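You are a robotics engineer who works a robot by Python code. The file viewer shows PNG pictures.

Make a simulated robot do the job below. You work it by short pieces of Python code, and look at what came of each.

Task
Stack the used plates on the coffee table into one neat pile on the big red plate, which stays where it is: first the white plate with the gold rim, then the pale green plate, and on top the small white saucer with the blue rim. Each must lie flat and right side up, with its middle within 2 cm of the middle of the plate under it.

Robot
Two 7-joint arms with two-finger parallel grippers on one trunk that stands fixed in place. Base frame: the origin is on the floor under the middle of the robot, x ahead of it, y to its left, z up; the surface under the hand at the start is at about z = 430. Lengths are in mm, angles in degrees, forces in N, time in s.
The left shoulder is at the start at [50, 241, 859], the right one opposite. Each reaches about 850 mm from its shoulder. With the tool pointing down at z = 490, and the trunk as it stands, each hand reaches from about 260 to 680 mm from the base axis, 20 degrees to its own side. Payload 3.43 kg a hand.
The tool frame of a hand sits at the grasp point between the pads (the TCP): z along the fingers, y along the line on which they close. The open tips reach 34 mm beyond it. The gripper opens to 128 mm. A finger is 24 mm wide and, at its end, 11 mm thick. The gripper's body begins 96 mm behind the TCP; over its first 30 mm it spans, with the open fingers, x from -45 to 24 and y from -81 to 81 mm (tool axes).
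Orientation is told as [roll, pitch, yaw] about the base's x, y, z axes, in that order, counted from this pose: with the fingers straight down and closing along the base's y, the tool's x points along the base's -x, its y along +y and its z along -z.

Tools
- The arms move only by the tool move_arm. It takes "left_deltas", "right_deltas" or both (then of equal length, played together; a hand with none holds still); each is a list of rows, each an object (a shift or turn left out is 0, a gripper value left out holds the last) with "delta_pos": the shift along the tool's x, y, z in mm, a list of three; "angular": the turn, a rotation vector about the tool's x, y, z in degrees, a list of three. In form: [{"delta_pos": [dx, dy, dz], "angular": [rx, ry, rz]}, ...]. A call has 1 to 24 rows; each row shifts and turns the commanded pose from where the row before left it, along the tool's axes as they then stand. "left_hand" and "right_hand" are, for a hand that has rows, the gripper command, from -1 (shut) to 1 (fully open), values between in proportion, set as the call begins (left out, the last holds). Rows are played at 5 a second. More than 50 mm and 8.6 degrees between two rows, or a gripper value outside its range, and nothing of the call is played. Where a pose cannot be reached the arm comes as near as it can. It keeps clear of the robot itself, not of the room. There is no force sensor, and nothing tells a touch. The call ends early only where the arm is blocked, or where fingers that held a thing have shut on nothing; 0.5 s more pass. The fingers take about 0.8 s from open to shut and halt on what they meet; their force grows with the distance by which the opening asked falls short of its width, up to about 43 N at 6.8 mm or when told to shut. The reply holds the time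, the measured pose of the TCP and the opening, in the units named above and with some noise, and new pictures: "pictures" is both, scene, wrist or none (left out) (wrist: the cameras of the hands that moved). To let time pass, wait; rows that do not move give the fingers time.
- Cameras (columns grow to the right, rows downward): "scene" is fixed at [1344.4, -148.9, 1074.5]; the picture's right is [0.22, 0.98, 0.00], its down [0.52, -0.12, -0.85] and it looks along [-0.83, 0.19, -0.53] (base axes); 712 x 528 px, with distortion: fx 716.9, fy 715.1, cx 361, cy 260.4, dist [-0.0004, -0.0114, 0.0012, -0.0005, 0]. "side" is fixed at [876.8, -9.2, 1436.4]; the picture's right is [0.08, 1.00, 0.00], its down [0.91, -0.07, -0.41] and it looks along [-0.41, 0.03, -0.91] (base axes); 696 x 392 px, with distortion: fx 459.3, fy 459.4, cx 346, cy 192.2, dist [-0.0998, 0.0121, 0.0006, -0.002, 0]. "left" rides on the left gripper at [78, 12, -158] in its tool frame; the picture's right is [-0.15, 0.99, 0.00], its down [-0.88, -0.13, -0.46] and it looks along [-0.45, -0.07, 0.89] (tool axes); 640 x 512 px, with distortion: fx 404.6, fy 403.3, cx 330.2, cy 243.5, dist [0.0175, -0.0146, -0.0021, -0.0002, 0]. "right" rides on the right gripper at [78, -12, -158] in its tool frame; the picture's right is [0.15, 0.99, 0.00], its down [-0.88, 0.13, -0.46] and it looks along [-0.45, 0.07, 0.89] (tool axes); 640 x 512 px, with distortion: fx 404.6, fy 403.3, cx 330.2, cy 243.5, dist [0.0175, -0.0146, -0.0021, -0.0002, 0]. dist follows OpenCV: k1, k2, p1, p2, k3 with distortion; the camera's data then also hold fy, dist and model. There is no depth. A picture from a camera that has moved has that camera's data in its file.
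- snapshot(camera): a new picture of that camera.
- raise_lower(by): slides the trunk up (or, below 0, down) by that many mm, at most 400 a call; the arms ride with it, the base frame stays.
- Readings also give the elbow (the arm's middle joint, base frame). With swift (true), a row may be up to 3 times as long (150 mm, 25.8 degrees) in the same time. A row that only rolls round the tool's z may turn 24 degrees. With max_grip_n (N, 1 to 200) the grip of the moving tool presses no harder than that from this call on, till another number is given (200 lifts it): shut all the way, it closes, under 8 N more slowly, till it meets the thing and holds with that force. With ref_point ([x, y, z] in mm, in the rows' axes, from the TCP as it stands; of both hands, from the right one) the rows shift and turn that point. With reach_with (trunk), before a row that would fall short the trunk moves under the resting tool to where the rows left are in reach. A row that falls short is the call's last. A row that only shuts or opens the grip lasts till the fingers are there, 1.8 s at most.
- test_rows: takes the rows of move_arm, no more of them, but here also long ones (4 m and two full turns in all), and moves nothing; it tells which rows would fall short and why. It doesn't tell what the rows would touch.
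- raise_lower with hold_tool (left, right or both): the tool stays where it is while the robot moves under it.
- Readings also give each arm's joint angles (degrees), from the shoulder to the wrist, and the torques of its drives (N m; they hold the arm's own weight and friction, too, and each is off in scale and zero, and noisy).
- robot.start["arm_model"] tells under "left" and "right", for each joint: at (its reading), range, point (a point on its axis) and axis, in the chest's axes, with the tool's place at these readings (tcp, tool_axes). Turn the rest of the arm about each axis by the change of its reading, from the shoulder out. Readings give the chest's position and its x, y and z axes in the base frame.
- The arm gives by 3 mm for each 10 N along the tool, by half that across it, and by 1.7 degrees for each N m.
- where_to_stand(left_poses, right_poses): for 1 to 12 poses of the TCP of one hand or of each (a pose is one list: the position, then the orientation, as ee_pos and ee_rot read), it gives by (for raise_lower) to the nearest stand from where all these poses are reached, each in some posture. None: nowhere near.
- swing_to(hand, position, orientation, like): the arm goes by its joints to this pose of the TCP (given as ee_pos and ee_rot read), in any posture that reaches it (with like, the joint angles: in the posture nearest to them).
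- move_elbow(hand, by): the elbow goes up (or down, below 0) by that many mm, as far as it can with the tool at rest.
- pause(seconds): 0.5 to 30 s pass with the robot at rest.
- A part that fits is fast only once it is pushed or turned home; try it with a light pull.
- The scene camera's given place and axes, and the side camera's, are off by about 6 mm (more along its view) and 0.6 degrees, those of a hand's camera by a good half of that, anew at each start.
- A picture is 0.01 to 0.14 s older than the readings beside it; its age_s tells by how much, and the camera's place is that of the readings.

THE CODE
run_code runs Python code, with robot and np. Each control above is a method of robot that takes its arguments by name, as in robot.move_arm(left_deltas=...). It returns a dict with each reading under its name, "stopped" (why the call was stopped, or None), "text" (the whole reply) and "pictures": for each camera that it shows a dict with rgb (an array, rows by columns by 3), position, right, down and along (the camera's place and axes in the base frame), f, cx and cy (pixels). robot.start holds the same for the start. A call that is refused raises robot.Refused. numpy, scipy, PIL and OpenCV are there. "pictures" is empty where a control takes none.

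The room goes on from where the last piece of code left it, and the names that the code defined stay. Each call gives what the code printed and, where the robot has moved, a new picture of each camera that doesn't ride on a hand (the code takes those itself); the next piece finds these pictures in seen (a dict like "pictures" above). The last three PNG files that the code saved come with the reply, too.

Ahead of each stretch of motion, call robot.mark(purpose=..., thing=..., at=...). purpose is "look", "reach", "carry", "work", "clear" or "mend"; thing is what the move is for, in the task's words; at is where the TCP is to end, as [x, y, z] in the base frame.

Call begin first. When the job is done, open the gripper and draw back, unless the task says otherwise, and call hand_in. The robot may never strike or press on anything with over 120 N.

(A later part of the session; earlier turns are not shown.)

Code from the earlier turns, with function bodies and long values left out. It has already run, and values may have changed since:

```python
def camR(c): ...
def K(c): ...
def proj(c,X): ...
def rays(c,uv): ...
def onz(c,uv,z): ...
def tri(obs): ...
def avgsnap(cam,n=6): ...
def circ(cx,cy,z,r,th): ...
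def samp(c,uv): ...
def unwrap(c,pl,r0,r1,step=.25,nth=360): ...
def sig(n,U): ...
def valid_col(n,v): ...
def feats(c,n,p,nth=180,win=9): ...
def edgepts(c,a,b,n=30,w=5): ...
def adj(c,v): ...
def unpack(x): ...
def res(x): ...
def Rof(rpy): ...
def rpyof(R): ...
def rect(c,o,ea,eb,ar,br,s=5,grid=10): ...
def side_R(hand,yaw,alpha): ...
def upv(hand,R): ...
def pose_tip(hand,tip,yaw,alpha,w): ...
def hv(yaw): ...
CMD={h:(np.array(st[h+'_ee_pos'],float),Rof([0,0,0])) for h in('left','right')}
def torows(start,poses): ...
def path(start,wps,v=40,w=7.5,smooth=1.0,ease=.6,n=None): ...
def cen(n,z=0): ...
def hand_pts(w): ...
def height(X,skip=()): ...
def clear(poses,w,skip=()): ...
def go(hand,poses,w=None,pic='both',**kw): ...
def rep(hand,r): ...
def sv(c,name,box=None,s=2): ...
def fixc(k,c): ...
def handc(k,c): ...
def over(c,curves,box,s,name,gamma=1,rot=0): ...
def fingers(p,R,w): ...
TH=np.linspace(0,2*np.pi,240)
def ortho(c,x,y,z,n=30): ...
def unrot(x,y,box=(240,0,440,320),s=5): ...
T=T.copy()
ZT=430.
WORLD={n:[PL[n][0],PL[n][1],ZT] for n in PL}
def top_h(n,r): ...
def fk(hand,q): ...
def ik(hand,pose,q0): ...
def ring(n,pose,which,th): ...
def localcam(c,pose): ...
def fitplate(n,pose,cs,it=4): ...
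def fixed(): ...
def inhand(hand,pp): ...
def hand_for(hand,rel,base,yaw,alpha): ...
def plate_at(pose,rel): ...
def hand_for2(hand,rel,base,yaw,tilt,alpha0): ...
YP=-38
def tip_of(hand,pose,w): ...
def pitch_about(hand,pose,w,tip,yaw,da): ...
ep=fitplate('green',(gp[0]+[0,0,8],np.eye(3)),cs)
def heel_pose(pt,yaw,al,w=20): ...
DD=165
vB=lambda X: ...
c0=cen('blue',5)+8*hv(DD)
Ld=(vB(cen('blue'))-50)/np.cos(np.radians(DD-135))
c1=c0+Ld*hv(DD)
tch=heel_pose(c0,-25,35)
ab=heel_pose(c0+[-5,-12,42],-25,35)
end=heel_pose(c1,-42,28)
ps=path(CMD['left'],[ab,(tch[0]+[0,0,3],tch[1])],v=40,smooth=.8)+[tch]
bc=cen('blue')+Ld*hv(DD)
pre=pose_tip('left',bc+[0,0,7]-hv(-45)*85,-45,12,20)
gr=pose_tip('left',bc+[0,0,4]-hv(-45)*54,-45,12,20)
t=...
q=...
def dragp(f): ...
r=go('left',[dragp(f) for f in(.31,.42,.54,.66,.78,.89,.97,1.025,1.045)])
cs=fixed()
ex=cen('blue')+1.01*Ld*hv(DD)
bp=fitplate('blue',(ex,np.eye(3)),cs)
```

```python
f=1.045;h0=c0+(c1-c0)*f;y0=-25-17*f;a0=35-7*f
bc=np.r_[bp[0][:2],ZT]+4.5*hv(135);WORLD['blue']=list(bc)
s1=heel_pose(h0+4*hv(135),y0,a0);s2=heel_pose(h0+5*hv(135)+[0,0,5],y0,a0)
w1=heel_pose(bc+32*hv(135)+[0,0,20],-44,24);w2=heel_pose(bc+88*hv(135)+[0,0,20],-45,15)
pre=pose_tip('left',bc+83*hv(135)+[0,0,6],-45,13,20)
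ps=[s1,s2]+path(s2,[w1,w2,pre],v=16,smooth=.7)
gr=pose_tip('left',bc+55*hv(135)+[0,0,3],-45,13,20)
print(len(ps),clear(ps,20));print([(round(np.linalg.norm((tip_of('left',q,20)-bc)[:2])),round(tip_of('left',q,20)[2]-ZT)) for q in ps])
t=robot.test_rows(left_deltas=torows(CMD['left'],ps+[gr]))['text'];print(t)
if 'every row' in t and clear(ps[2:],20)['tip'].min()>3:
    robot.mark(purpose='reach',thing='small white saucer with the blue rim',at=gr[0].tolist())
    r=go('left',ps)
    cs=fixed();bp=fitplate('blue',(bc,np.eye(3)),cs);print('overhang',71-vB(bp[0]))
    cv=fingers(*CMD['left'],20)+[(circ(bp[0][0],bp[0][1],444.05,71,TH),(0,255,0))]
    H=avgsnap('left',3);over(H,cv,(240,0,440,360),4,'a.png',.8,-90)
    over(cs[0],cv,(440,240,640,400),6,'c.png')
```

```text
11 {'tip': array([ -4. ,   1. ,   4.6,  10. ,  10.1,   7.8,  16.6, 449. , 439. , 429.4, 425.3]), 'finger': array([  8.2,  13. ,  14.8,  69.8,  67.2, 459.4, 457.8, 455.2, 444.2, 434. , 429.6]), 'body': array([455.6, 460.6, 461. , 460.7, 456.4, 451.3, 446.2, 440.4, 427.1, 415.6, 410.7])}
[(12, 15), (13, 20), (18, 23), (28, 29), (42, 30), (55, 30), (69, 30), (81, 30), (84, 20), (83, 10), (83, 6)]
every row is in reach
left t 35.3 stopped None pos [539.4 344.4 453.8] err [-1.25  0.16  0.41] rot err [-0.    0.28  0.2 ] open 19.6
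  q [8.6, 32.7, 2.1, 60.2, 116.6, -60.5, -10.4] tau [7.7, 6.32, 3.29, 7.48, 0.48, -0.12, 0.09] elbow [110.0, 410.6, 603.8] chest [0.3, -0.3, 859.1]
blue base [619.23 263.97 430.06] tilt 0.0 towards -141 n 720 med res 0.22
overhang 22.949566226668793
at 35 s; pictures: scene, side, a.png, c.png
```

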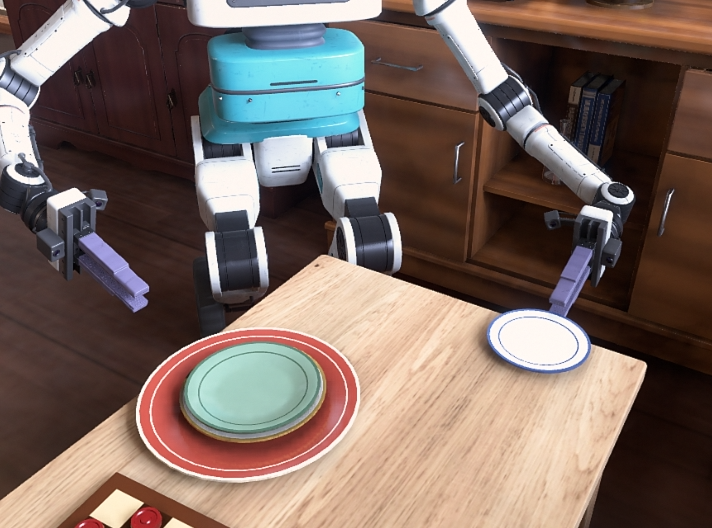

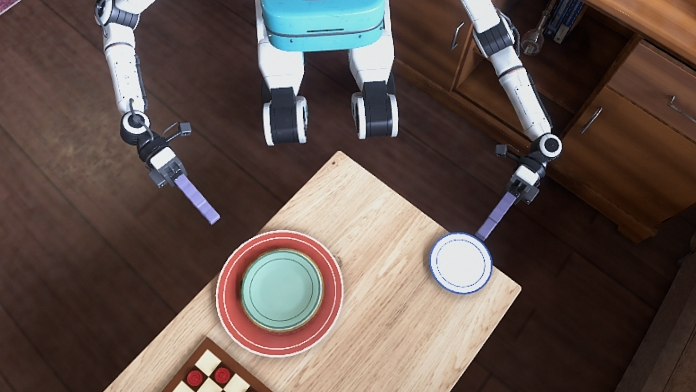

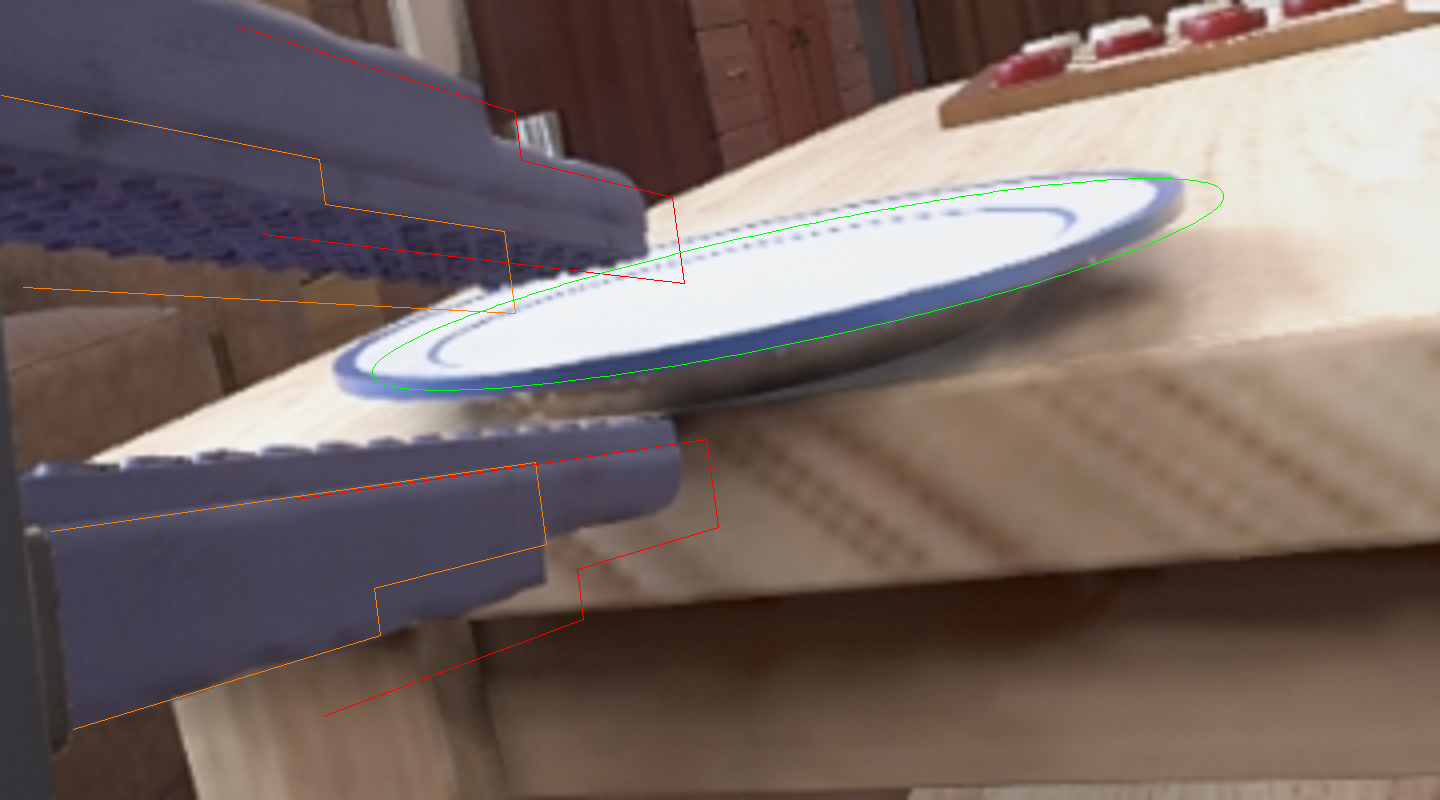

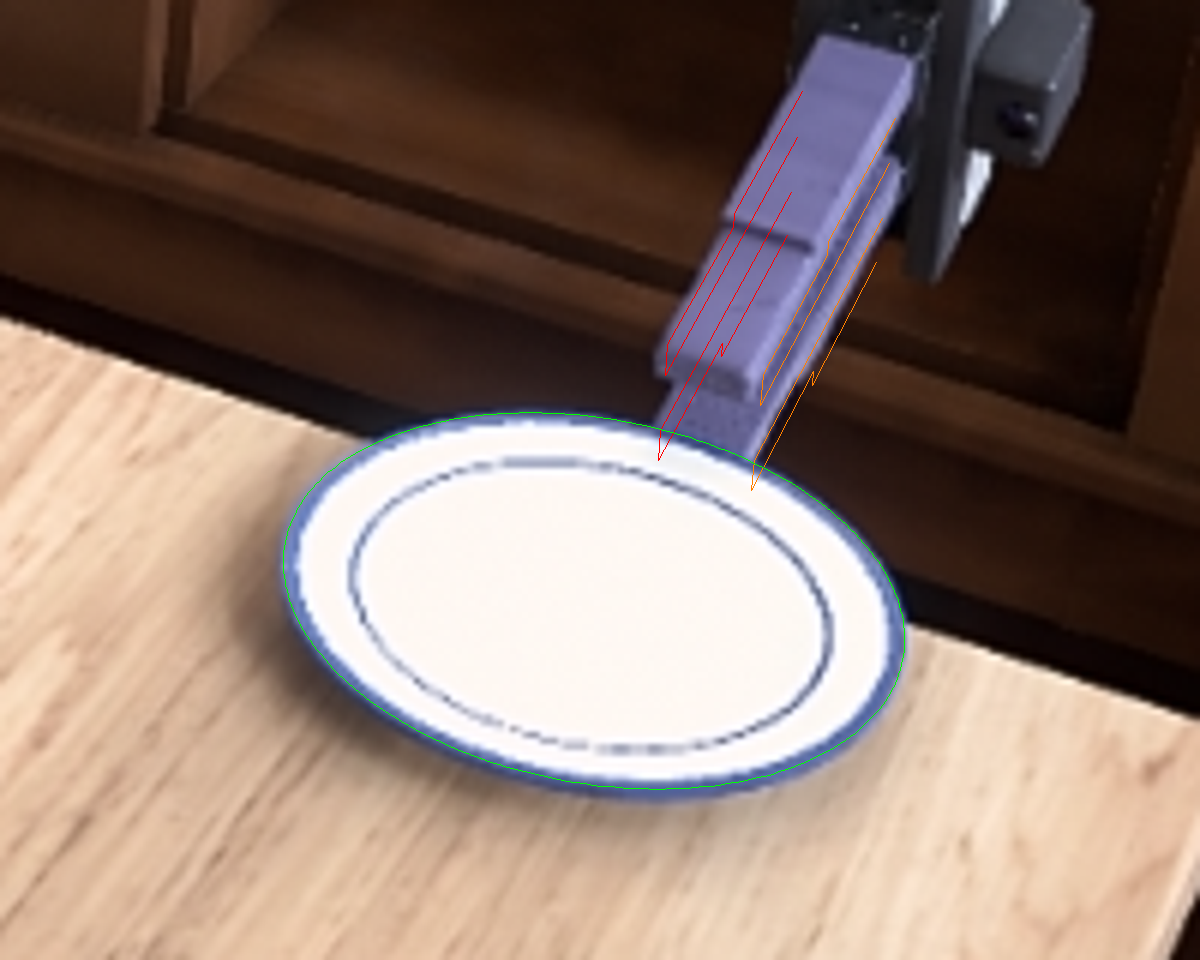

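```python
bc=np.r_[bp[0][:2],ZT]
gr=pose_tip('left',bc+55.5*hv(135)+[1.5,1.5,3.5],-45,13,20)
robot.mark(purpose='reach',thing='small white saucer with the blue rim',at=gr[0].tolist())
r=go('left',path(CMD['left'],[gr],n=4))
H=avgsnap('left',3);over(H,[],(240,0,440,360),4,'a.png',.8,-90)
cs=fixed();bp=fitplate('blue',bp,cs)
if np.linalg.norm(bp[0]-bc)<4:
    r=go('left',[gr],0)
    cs=fixed();bp=fitplate('blue',(bc+[0,0,3],np.eye(3)),cs)
    H=avgsnap('left',3);over(H,[],(240,0,440,360),4,'b.png',.8,-90)
over(cs[0],fingers(*CMD['left'],3)+[(ring('blue',bp,'E',TH),(0,255,0))],(440,240,640,400),6,'c.png')
```

```text
left t 36.9 stopped None pos [560.1 326.6 452.3] err [0.45 0.05 1.41] rot err [0.07 0.35 0.2 ] open 19.6
  q [12.0, 30.6, -0.1, 58.5, 114.5, -58.7, -9.8] tau [7.77, 5.55, 3.57, 7.24, 0.53, -0.26, 0.0] elbow [123.6, 400.0, 602.3] chest [0.3, -0.3, 859.1]
blue base [619.27 263.96 430.05] tilt 0.1 towards -175 n 696 med res 0.23
left t 37.7 stopped None pos [560.1 324.  450.8] err [ 0.45 -2.55 -0.09] rot err [0.35 0.5  0.1 ] open 1.8
  q [12.0, 30.6, -0.2, 58.5, 114.4, -58.6, -9.7] tau [9.01, 6.2, 4.13, 8.28, 0.77, -0.23, 0.06] elbow [123.6, 400.0, 602.3] chest [0.4, -0.3, 859.1]
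blue base [619.72 262.43 432.64] tilt 1.7 towards -66 n 658 med res 0.23
at 38 s; pictures: scene, side, a.png, b.png, c.png
```

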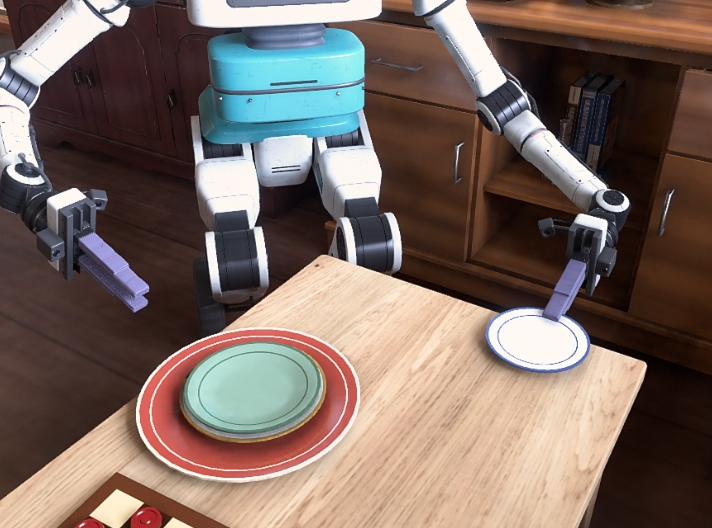

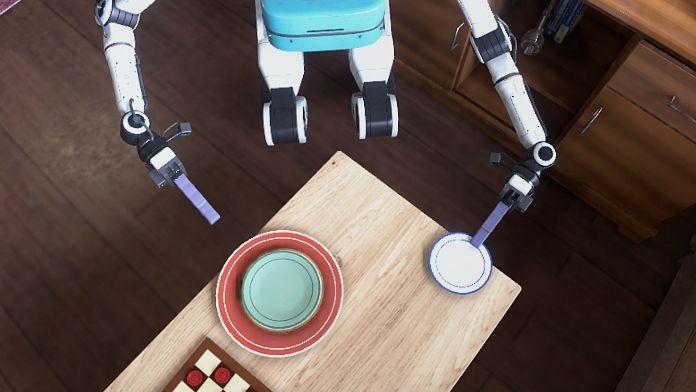

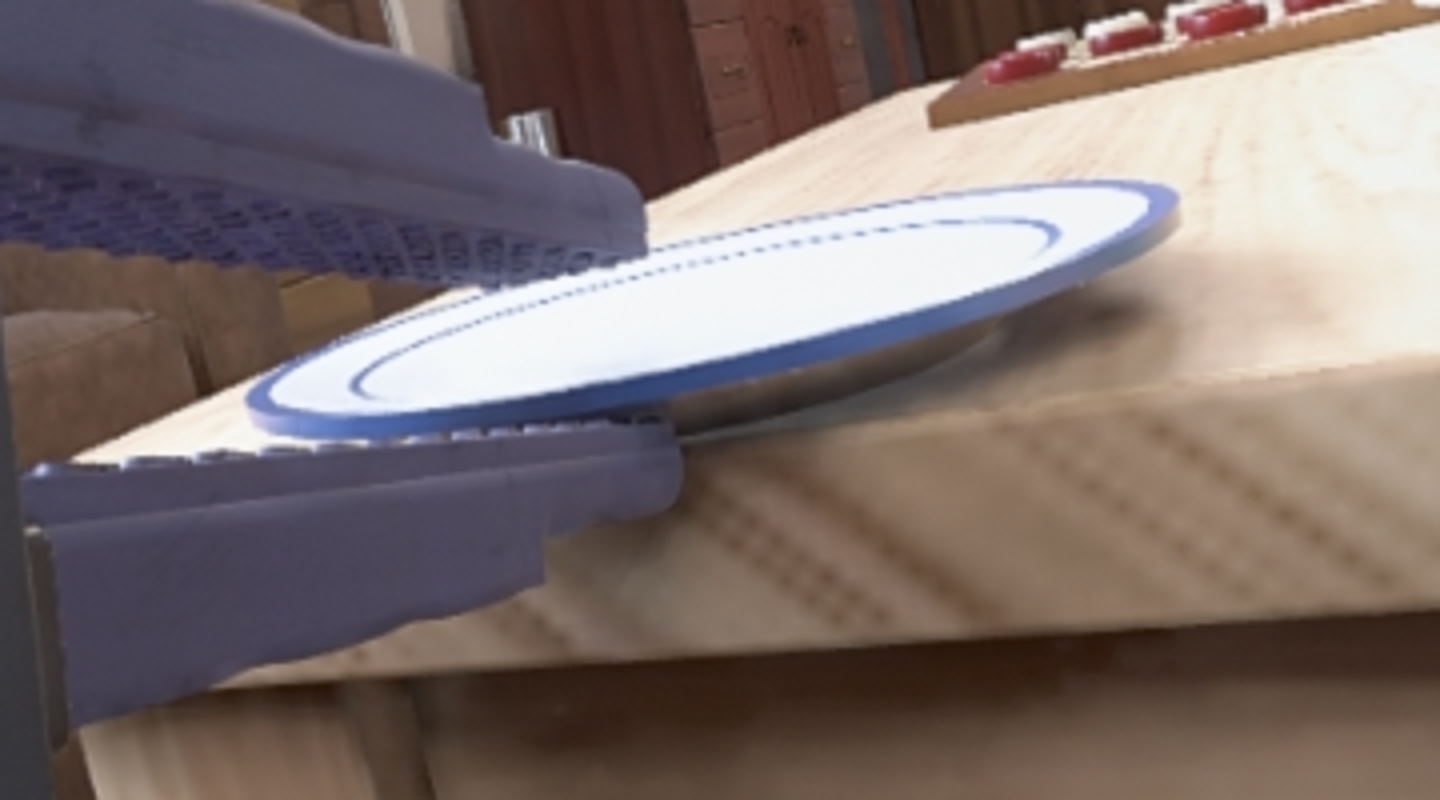

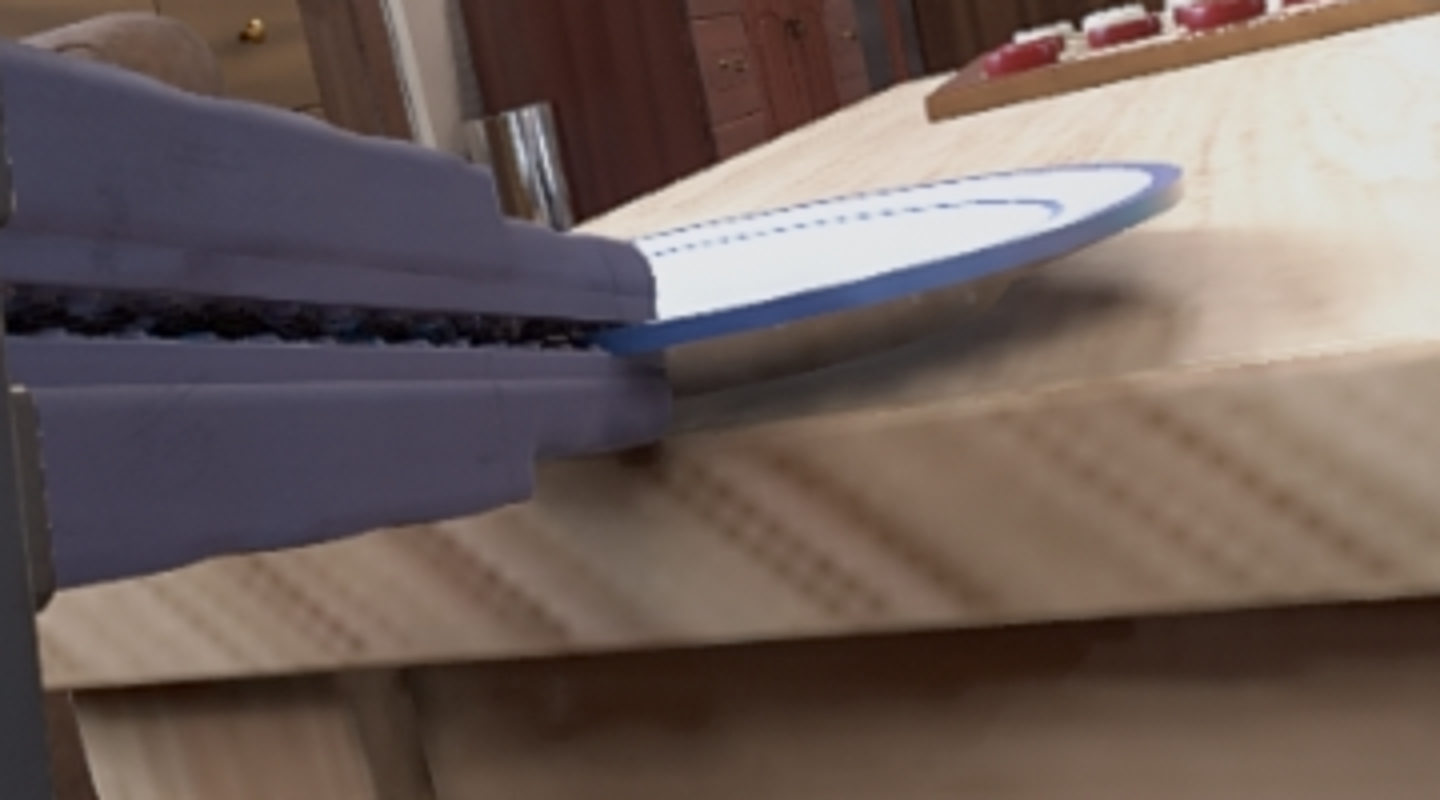

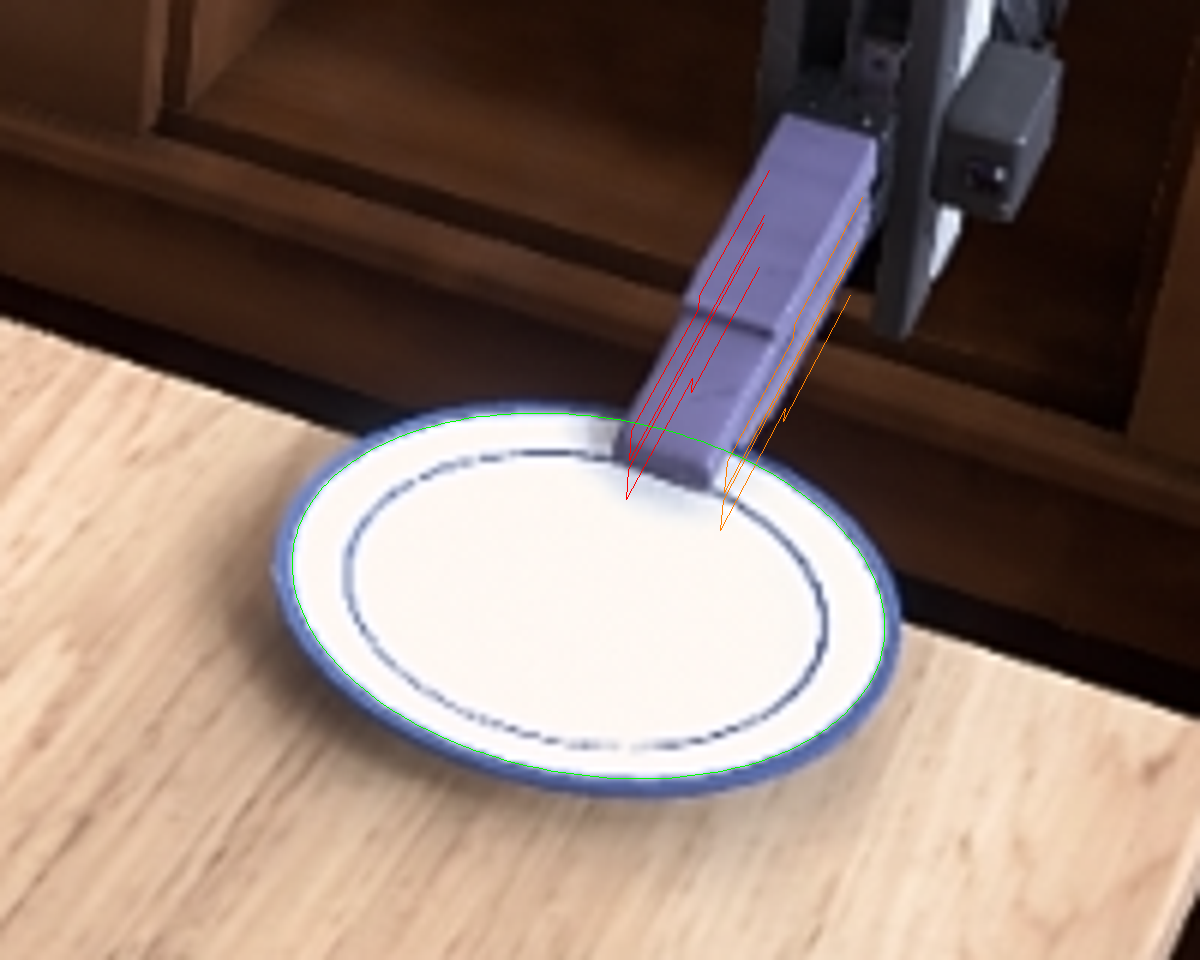

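```python
rel=inhand('left',bp)
up=(gr[0]+[2,-16,46],gr[1])
ab=hand_for2('left',rel,ep[0]+[0,0,50],YP,7,18);lo=hand_for2('left',rel,ep[0]+[0,0,30],YP,7,18)
ps=path(CMD['left'],[up,ab,lo],v=35,smooth=.9)
print(np.array([plate_at(q,rel)[0] for q in ps]),clear(ps+[(lo[0]-[0,0,15],lo[1])],2,skip=('blue',)))
t=robot.test_rows(left_deltas=torows(CMD['left'],ps+[(lo[0]-[0,0,18],lo[1])]))['text'];print(len(ps),t)
if 'every row' in t:
    robot.mark(purpose='carry',thing='small white saucer with the blue rim',at=(lo[0]-[0,0,15]).tolist())
    r=go('left',ps)
    cs=fixed();bp=fitplate('blue',plate_at(CMD['left'],rel),cs)
    H=avgsnap('left',3);over(H,[],(220,0,420,360),4,'a.png',.7,-90)
    H2=avgsnap('right',3);over(H2,[],(200,0,440,360),4,'b.png',1,90)
    over(cs[0],fingers(*CMD['left'],3)+[(ring('blue',bp,'E',TH),(0,255,0))],(110,280,380,500),5,'c.png')
```

```text
[[ 620.43  256.7   448.76]
 [ 621.9   242.71  472.7 ]
 [ 624.22  213.33  480.04]
 [ 626.74  179.83  481.64]
 [ 629.25  146.29  483.15]
 [ 631.75  112.75  484.66]
 [ 634.24   79.22  486.17]
 [ 636.71   45.7   487.69]
 [ 639.17   12.19  489.2 ]
 [ 641.61  -21.32  490.71]
 [ 644.04  -54.81  492.23]
 [ 646.46  -88.29  493.74]
 [ 648.76 -120.27  493.65]
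 [ 649.7  -133.43  483.67]
 [ 649.87 -135.81  475.9 ]] {'tip': array([17.7, 41.7, 49.4, 51.5, 53.4, 55.4, 57.4, 59.4, 61.3, 63.3, 46.1, 49.7, 34.8, 29. , 21.9,  6.9]), 'finger': array([452. , 476. , 484.1,  56.5,  58.8,  61.2,  63.5,  65.9,  68.2,  70.6,  72.9,  75.3,  59.6,  52.2,  44.8,  29.8]), 'body': array([424.3, 448.5, 457.2, 460.3, 463.4, 164.1,  86.8,  42.8,  46. ,  49.1,  52.2,  55.4,  56.9,  47.5,  39.9,  24.9])}
15 every row is in reach
left t 41.8 stopped None pos [584.6 -79.8 502.2] err [ 0.39  0.86 -0.17] rot err [-0.04  0.11  0.02] open 1.8
  q [58.3, 17.1, -99.4, 80.5, 151.3, 31.5, 12.4] tau [13.24, -0.33, 7.6, 4.38, -0.5, 0.39, 0.01] elbow [305.9, 312.3, 696.9] chest [0.3, -0.3, 859.8]
blue base [ 650.22 -131.44  476.53] tilt 6.2 towards -41 n 662 med res 0.20
at 42 s; pictures: scene, side, a.png, b.png, c.png
```

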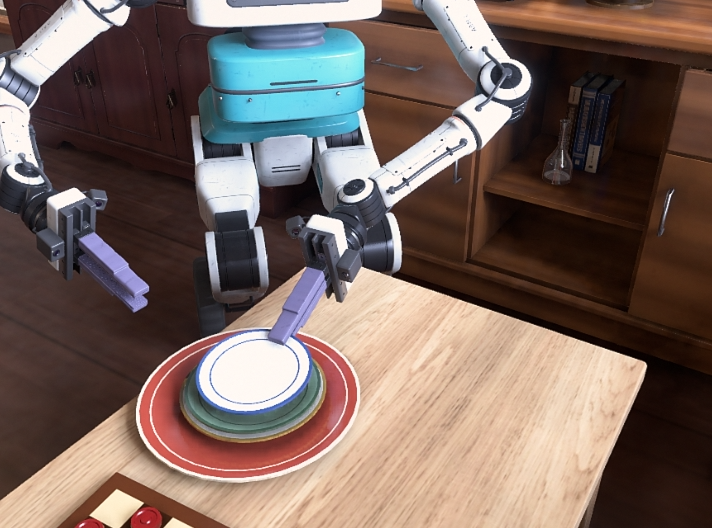

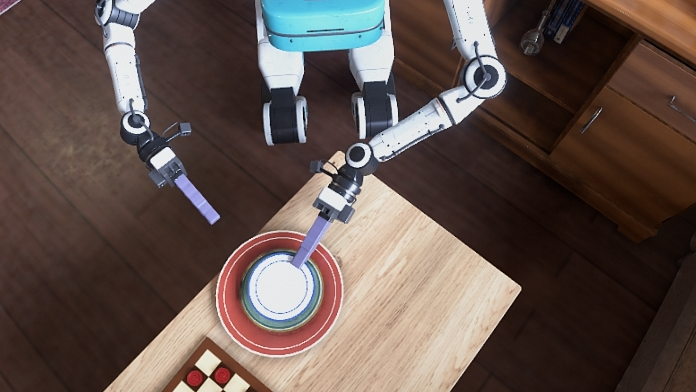

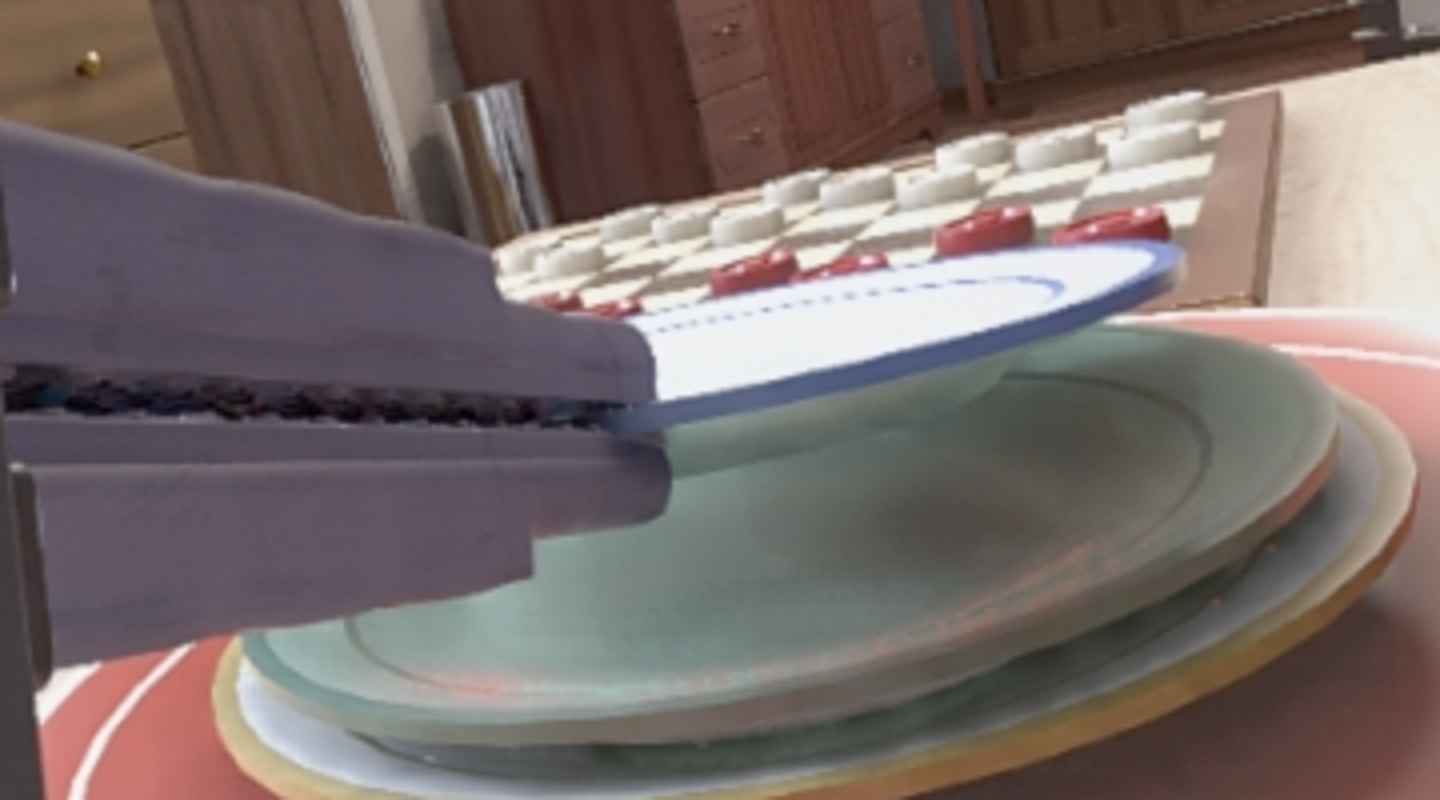

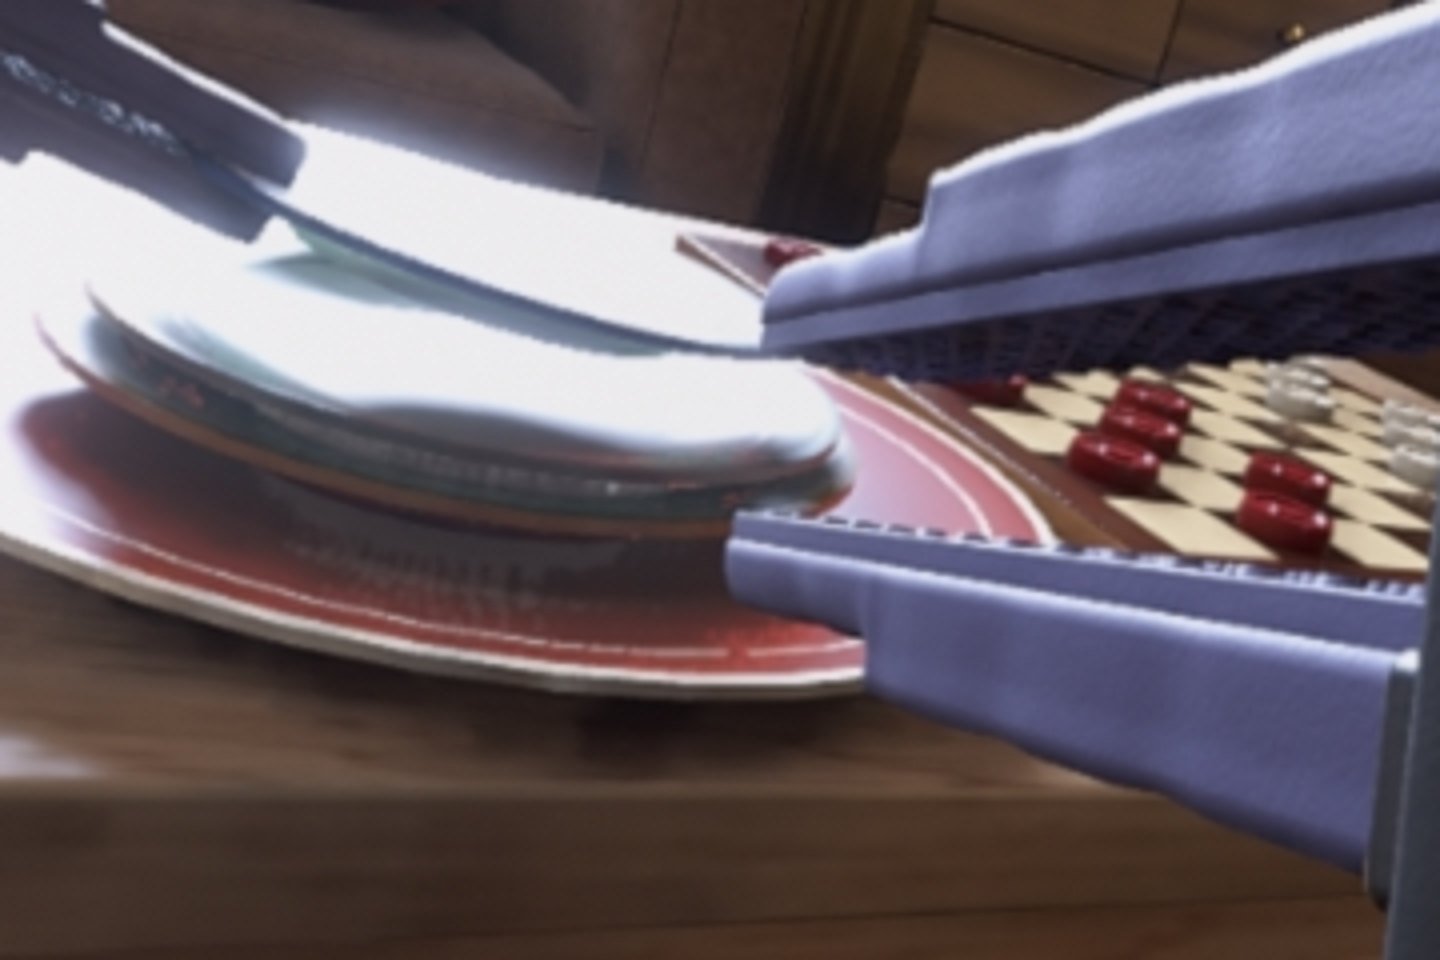

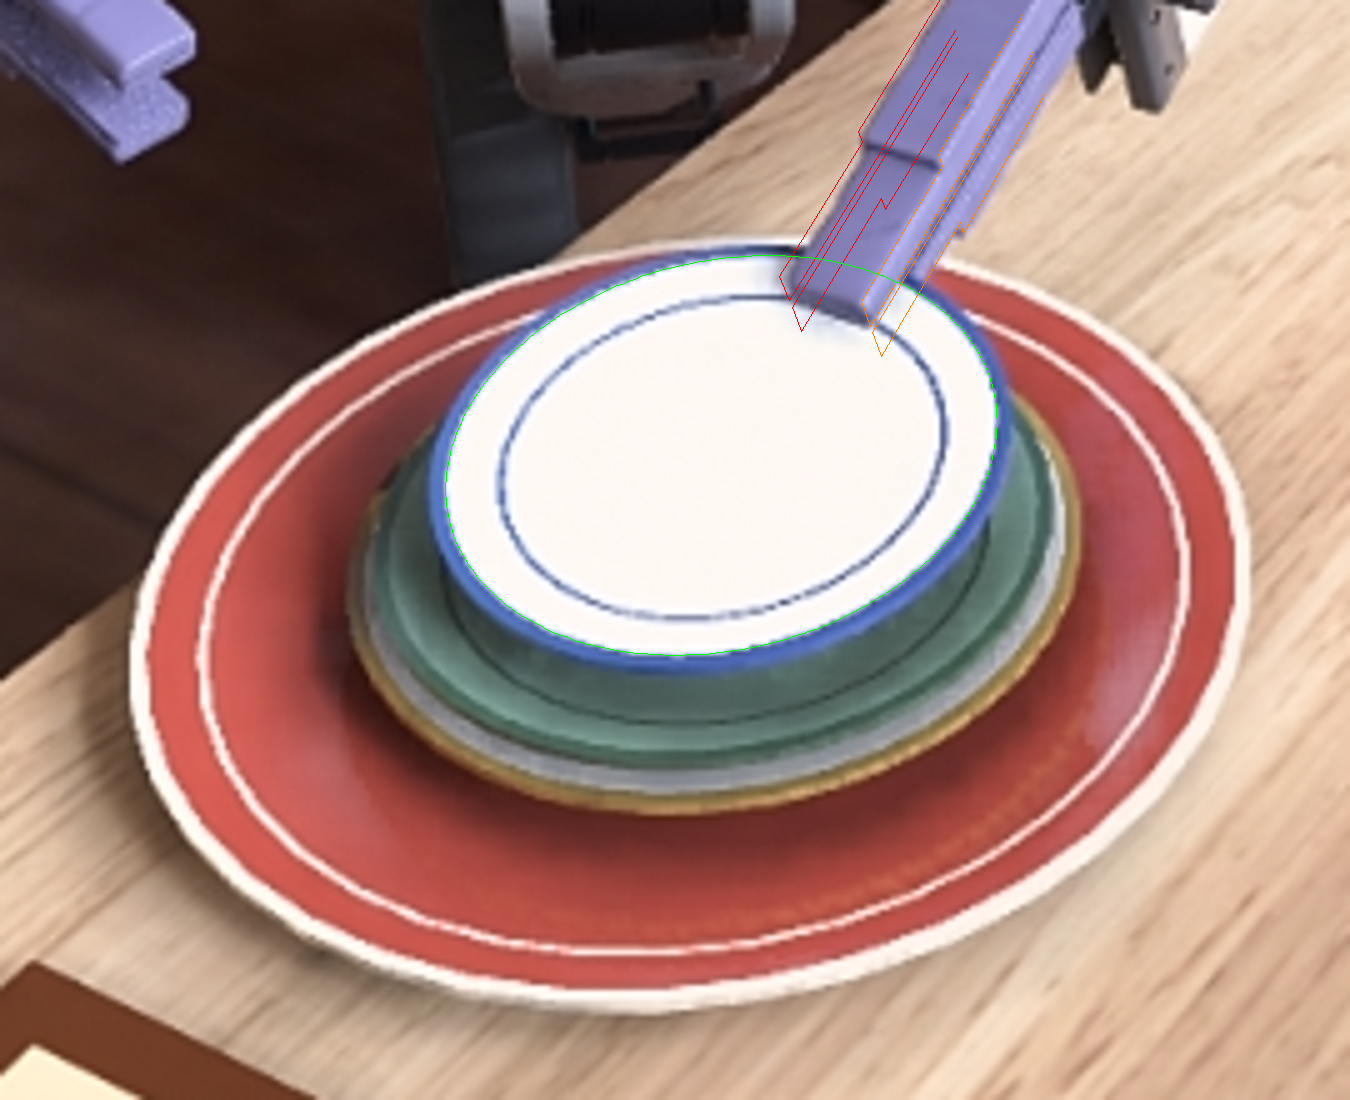

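```python
rel=inhand('left',bp)
dn=hand_for2('left',rel,ep[0]+[0,0,15.8]+2*hv(YP),YP,6.5,18)
al=np.degrees(np.arcsin(-dn[1][2,2]));t0=tip_of('left',dn,12.5)
print('tip',t0-ep[0],al,clear([dn],12.5,skip=('blue',)))
ps=[pitch_about('left',dn,12.5,t0-hv(YP)*d+[0,0,z],YP,a) for d,z,a in[(1.5,.6,4),(4.5,1.5,9),(9,2.8,13),(15,4.6,16),(22,6.8,18),(31,9,19),(40,19,20)]]
print(clear(ps,12.5,skip=('blue',)))
t=robot.test_rows(left_deltas=torows(CMD['left'],[dn]+ps))['text'];print(t)
if 'every row' in t:
    robot.mark(purpose='carry',thing='small white saucer with the blue rim',at=dn[0].tolist())
    r=go('left',path(CMD['left'],[dn],n=3))
    cs=fixed();bp=fitplate('blue',plate_at(CMD['left'],rel),cs)
    robot.mark(purpose='clear',thing='small white saucer with the blue rim',at=ps[-1][0].tolist())
    r=go('left',[dn],12.5)
    cs=fixed();bp=fitplate('blue',bp,cs)
    H=avgsnap('left',3);over(H,[],(220,0,420,360),4,'a.png',.7,-90)
    H2=avgsnap('right',3);over(H2,[],(230,0,350,200),8,'b.png',.8,90)
    over(cs[0],fingers(*CMD['left'],12)+[(ring('green',ep,'E',TH),(0,255,0)),(ring('blue',bp,'E',TH),(0,255,0))],(110,280,380,500),5,'c.png')
```

```text
tip [-40.6   30.78  25.27] 18.78080517378586 {'tip': array([3.6]), 'finger': array([26.3]), 'body': array([26.1])}
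{'tip': array([ 3.7,  3.7,  3.7,  3.6,  3.6, 13.4, 31.8]), 'finger': array([29.9, 34.5, 38.3, 41.4, 43.9, 45.1, 74.9]), 'body': array([36.7, 50. , 61.3, 70.5, 77.6, 82.3, 94.7])}
left hand would fall short: row 4, 5, 7 (row 4: joint 3, 5 at its end (1 is at the shoulder); short by 5.0 mm and 4.0 degrees; another posture of the arm reaches the last pose; with reach_with the robot looks for a place from which the rows are in reach)
at 42 s; pictures: scene, side
```

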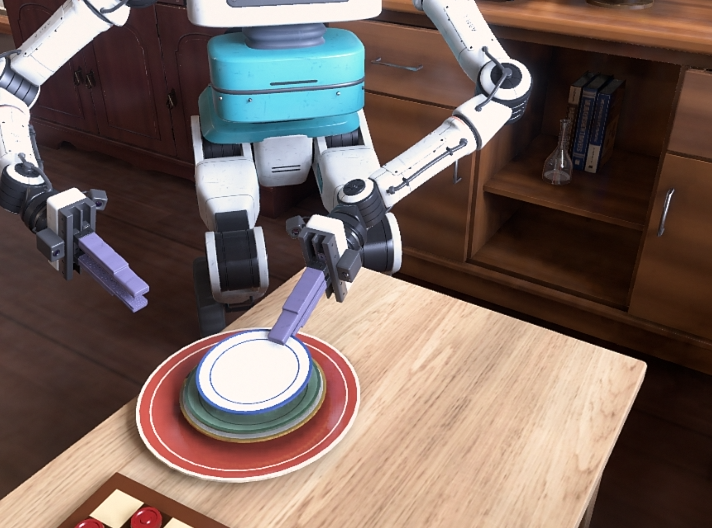

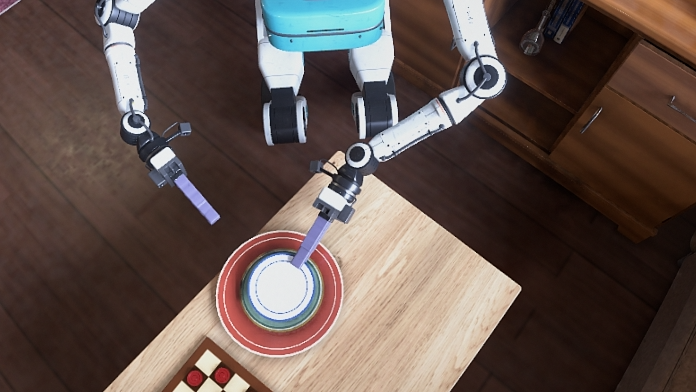

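```python
def plan(yw,k):
    dn=hand_for2('left',rel,ep[0]+[0,0,15.6]+2*hv(yw),yw,6.3,18);t0=tip_of('left',dn,12.5)
    return dn,[pitch_about('left',dn,12.5,t0-hv(yw)*d+[0,0,z],yw,a*k) for d,z,a in[(1.5,0,4),(4.5,.6,9),(9,1.8,13),(15,3.6,16),(22,5.8,18),(31,8,19),(40,19,20)]]
for yw,k in[(-38,.3),(-38,.6),(-28,.6),(-28,.8),(-20,.6),(-20,.8),(-10,.8)]:
    dn,ps=plan(yw,k);q=np.array(r['left_joint angles'])
    print(yw,k,robot.test_rows(left_deltas=torows(CMD['left'],path(CMD['left'],[dn],n=5)+ps))['text'])
    for i,x in enumerate([dn]+ps):
        q,e=ik('left',x,q)
        if i in(0,3,7):print('   ',q,round(e,1),fk('left',q)[2][3])
```

```text
-38 0.3 every row is in reach
    [ 56.13  15.16 -98.6   76.69 148.24  30.18  14.22] 0.0 [301.03 303.1  687.44]
    [  60.98   16.18 -102.81   80.76  159.19   32.3     9.46] 0.0 [312.91 308.74 708.61]
    [  70.97   19.25 -113.58   91.57  164.     38.77   15.58] 0.0 [329.72 326.   754.55]
-38 0.6 left hand would fall short: row 10 (row 10: joint 3, 5 at its end (1 is at the shoulder); short by 8.0 mm and 2.0 degrees; another posture of the arm reaches the last pose; with reach_with the robot looks for a place from which the rows are in reach)
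    [ 56.13  15.16 -98.6   76.69 148.24  30.18  14.22] 0.0 [301.03 303.1  687.44]
    [  82.99    5.36 -133.28   81.55  164.     37.68   40.39] 0.2 [355.94 255.59 808.08]
    [  95.95    0.99 -147.     91.31  164.     40.03   57.06] 12.0 [360.13 235.58 874.93]
-28 0.6 left hand would fall short: row 8, 9, 11, 12 (row 8: joint 5 at its end (1 is at the shoulder); short by 4.0 mm and 2.0 degrees; another posture of the arm reaches the last pose; with reach_with the robot looks for a place from which the rows are in reach)
    [ 53.87   9.68 -98.34  77.07 153.34  45.11  10.8 ] 0.0 [297.74 273.74 675.06]
    [ 28.48   4.08 -58.34  81.47 164.    40.46 -41.57] 6.4 [207.25 246.24 591.74]
    [  5.29 -19.83 -26.43  91.52 164.    45.53 -90.4 ] 16.7 [ 94.44 127.69 573.87]
-28 0.8 left hand would fall short: row 8, 9, 10, 11, 12 (row 8: joint 5 at its end (1 is at the shoulder); short by 4.0 mm and 3.0 degrees; another posture of the arm reaches the last pose; with reach_with the robot looks for a place from which the rows are in reach)
    [ 53.87   9.68 -98.34  77.07 153.34  45.11  10.8 ] 0.0 [297.74 273.74 675.06]
    [ 16.79  -8.79 -38.7   81.21 164.    40.27 -67.95] 13.9 [152.87 181.46 572.63]
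    [  6.66 -23.   -24.03  91.3  164.    51.3  -93.98] 15.0 [100.87 112.59 581.44]
-20 0.6 every row is in reach
    [ 51.24   3.92 -96.67  74.26 154.65  55.13   9.47] 0.0 [290.73 242.51 663.29]
    [ 45.29   4.91 -82.88  79.25 164.    54.95 -11.02] 0.0 [272.42 247.88 642.86]
    [ 30.68   3.32 -63.78  89.66 164.    59.48 -34.83] 0.0 [216.03 241.19 597.05]
-20 0.8 every row is in reach
    [ 51.24   3.92 -96.67  74.26 154.65  55.13   9.47] 0.0 [290.73 242.51 663.29]
    [ 37.34   2.38 -70.11  79.5  164.    53.72 -25.49] 0.0 [243.71 235.23 616.83]
    [ 22.69  -4.28 -50.48  89.32 164.    60.27 -51.74] 0.0 [180.54 202.63 580.36]
-10 0.8 every row is in reach
    [ 48.27  -4.91 -94.4   66.62 154.63  65.18   9.61] 0.0 [278.15 194.74 653.98]
    [ 44.95  -4.06 -81.73  72.47 164.    65.91  -8.35] 0.0 [269.45 199.45 643.76]
    [ 36.91  -4.46 -69.75  82.26 164.    72.51 -23.61] 0.0 [240.22 198.36 617.78]
at 42 s; pictures: scene, side
```

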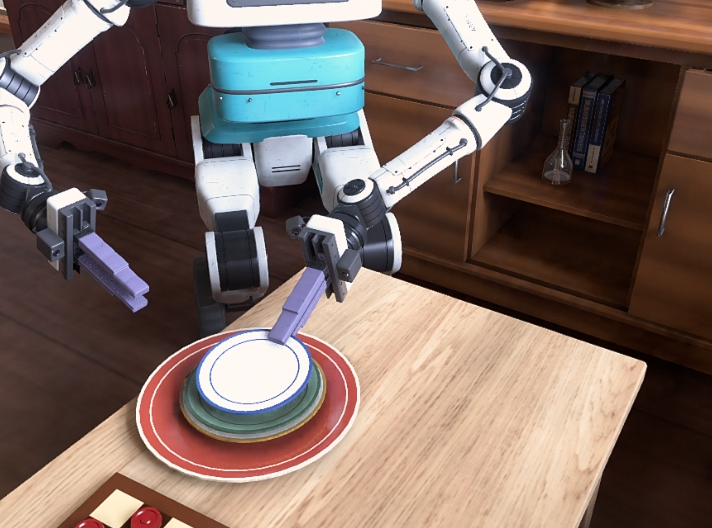

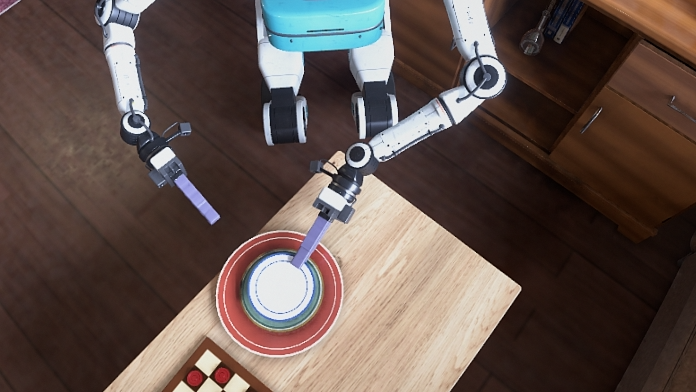

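```python
YB=-15
dn,ps=plan(YB,.85)
b0=bp[0];b1=plate_at(dn,rel)[0]
dps=[hand_for2('left',rel,np.r_[(b0+(b1-b0)*f)[:2],b0[2]+(b1[2]-b0[2])*g],YP+(YB-YP)*f,6.3,18) for f,g in[(.15,.08),(.42,.25),(.7,.45),(.9,.65),(1,.85)]]+[dn]
print(clear(dps+ps,12.5,skip=('blue',)))
t=robot.test_rows(left_deltas=torows(CMD['left'],dps+ps))['text'];print(t)
if 'every row' in t:
    robot.mark(purpose='carry',thing='small white saucer with the blue rim',at=dn[0].tolist())
    r=go('left',dps)
    cs=fixed();bp=fitplate('blue',plate_at(CMD['left'],rel),cs);print('want',b1)
    if np.linalg.norm((bp[0]-b1)[:2])<4 and bp[0][2]-b1[2]<2.5:
        robot.mark(purpose='clear',thing='small white saucer with the blue rim',at=ps[-1][0].tolist())
        r=go('left',[dn],12.5)
        cs=fixed();bp=fitplate('blue',bp,cs)
    H=avgsnap('left',3);over(H,[],(220,0,420,360),4,'a.png',.7,-90)
    H2=avgsnap('right',3);over(H2,[],(230,0,350,200),8,'b.png',.8,90)
    over(cs[0],fingers(*CMD['left'],12)+[(ring('green',ep,'E',TH),(0,255,0)),(ring('blue',bp,'E',TH),(0,255,0))],(110,280,380,500),5,'c.png')
```

```text
{'tip': array([15.6, 13.5, 11. ,  8.3,  5.4,  3.2,  2.7,  2.4,  2.2,  2.1,  2. , 12. , 31.6]), 'finger': array([38.7, 36.6, 33.9, 31.2, 28.3, 26. , 28.6, 32.2, 35.4, 38.1, 40.4, 41.4, 72. ]), 'body': array([39. , 36.5, 33.5, 30.5, 27.5, 25.2, 33.7, 44.9, 54.6, 62.7, 69.1, 73.4, 86.5])}
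every row is in reach
left t 43.4 stopped None pos [ 570.8 -116.2  487.2] err [-0.48 -0.9  -0.34] rot err [-0.01  0.02 -0.  ] open 1.8
  q [45.5, -0.1, -89.5, 71.1, 151.2, 58.6, 4.7] tau [11.42, -3.26, 5.33, 6.48, -0.9, 0.13, -0.01] elbow [275.2, 221.0, 644.1] chest [0.4, -0.4, 859.5]
blue base [ 651.49 -137.03  461.23] tilt 6.4 towards -15 n 668 med res 0.18
want [ 651.8  -136.32  461.5 ]
left t 44.2 stopped None pos [ 571.  -116.2  487.5] err [-0.28 -0.9  -0.04] rot err [ 0.08 -0.   -0.  ] open 13.0
  q [45.5, -0.1, -89.5, 71.1, 151.2, 58.6, 4.7] tau [10.74, -3.59, 5.18, 5.56, -0.81, -0.03, 0.14] elbow [275.2, 221.0, 644.1] chest [0.3, -0.3, 859.6]
blue base [ 650.65 -137.63  458.14] tilt 5.5 towards -2 n 679 med res 0.18
at 44 s; pictures: scene, side, a.png, b.png, c.png
```

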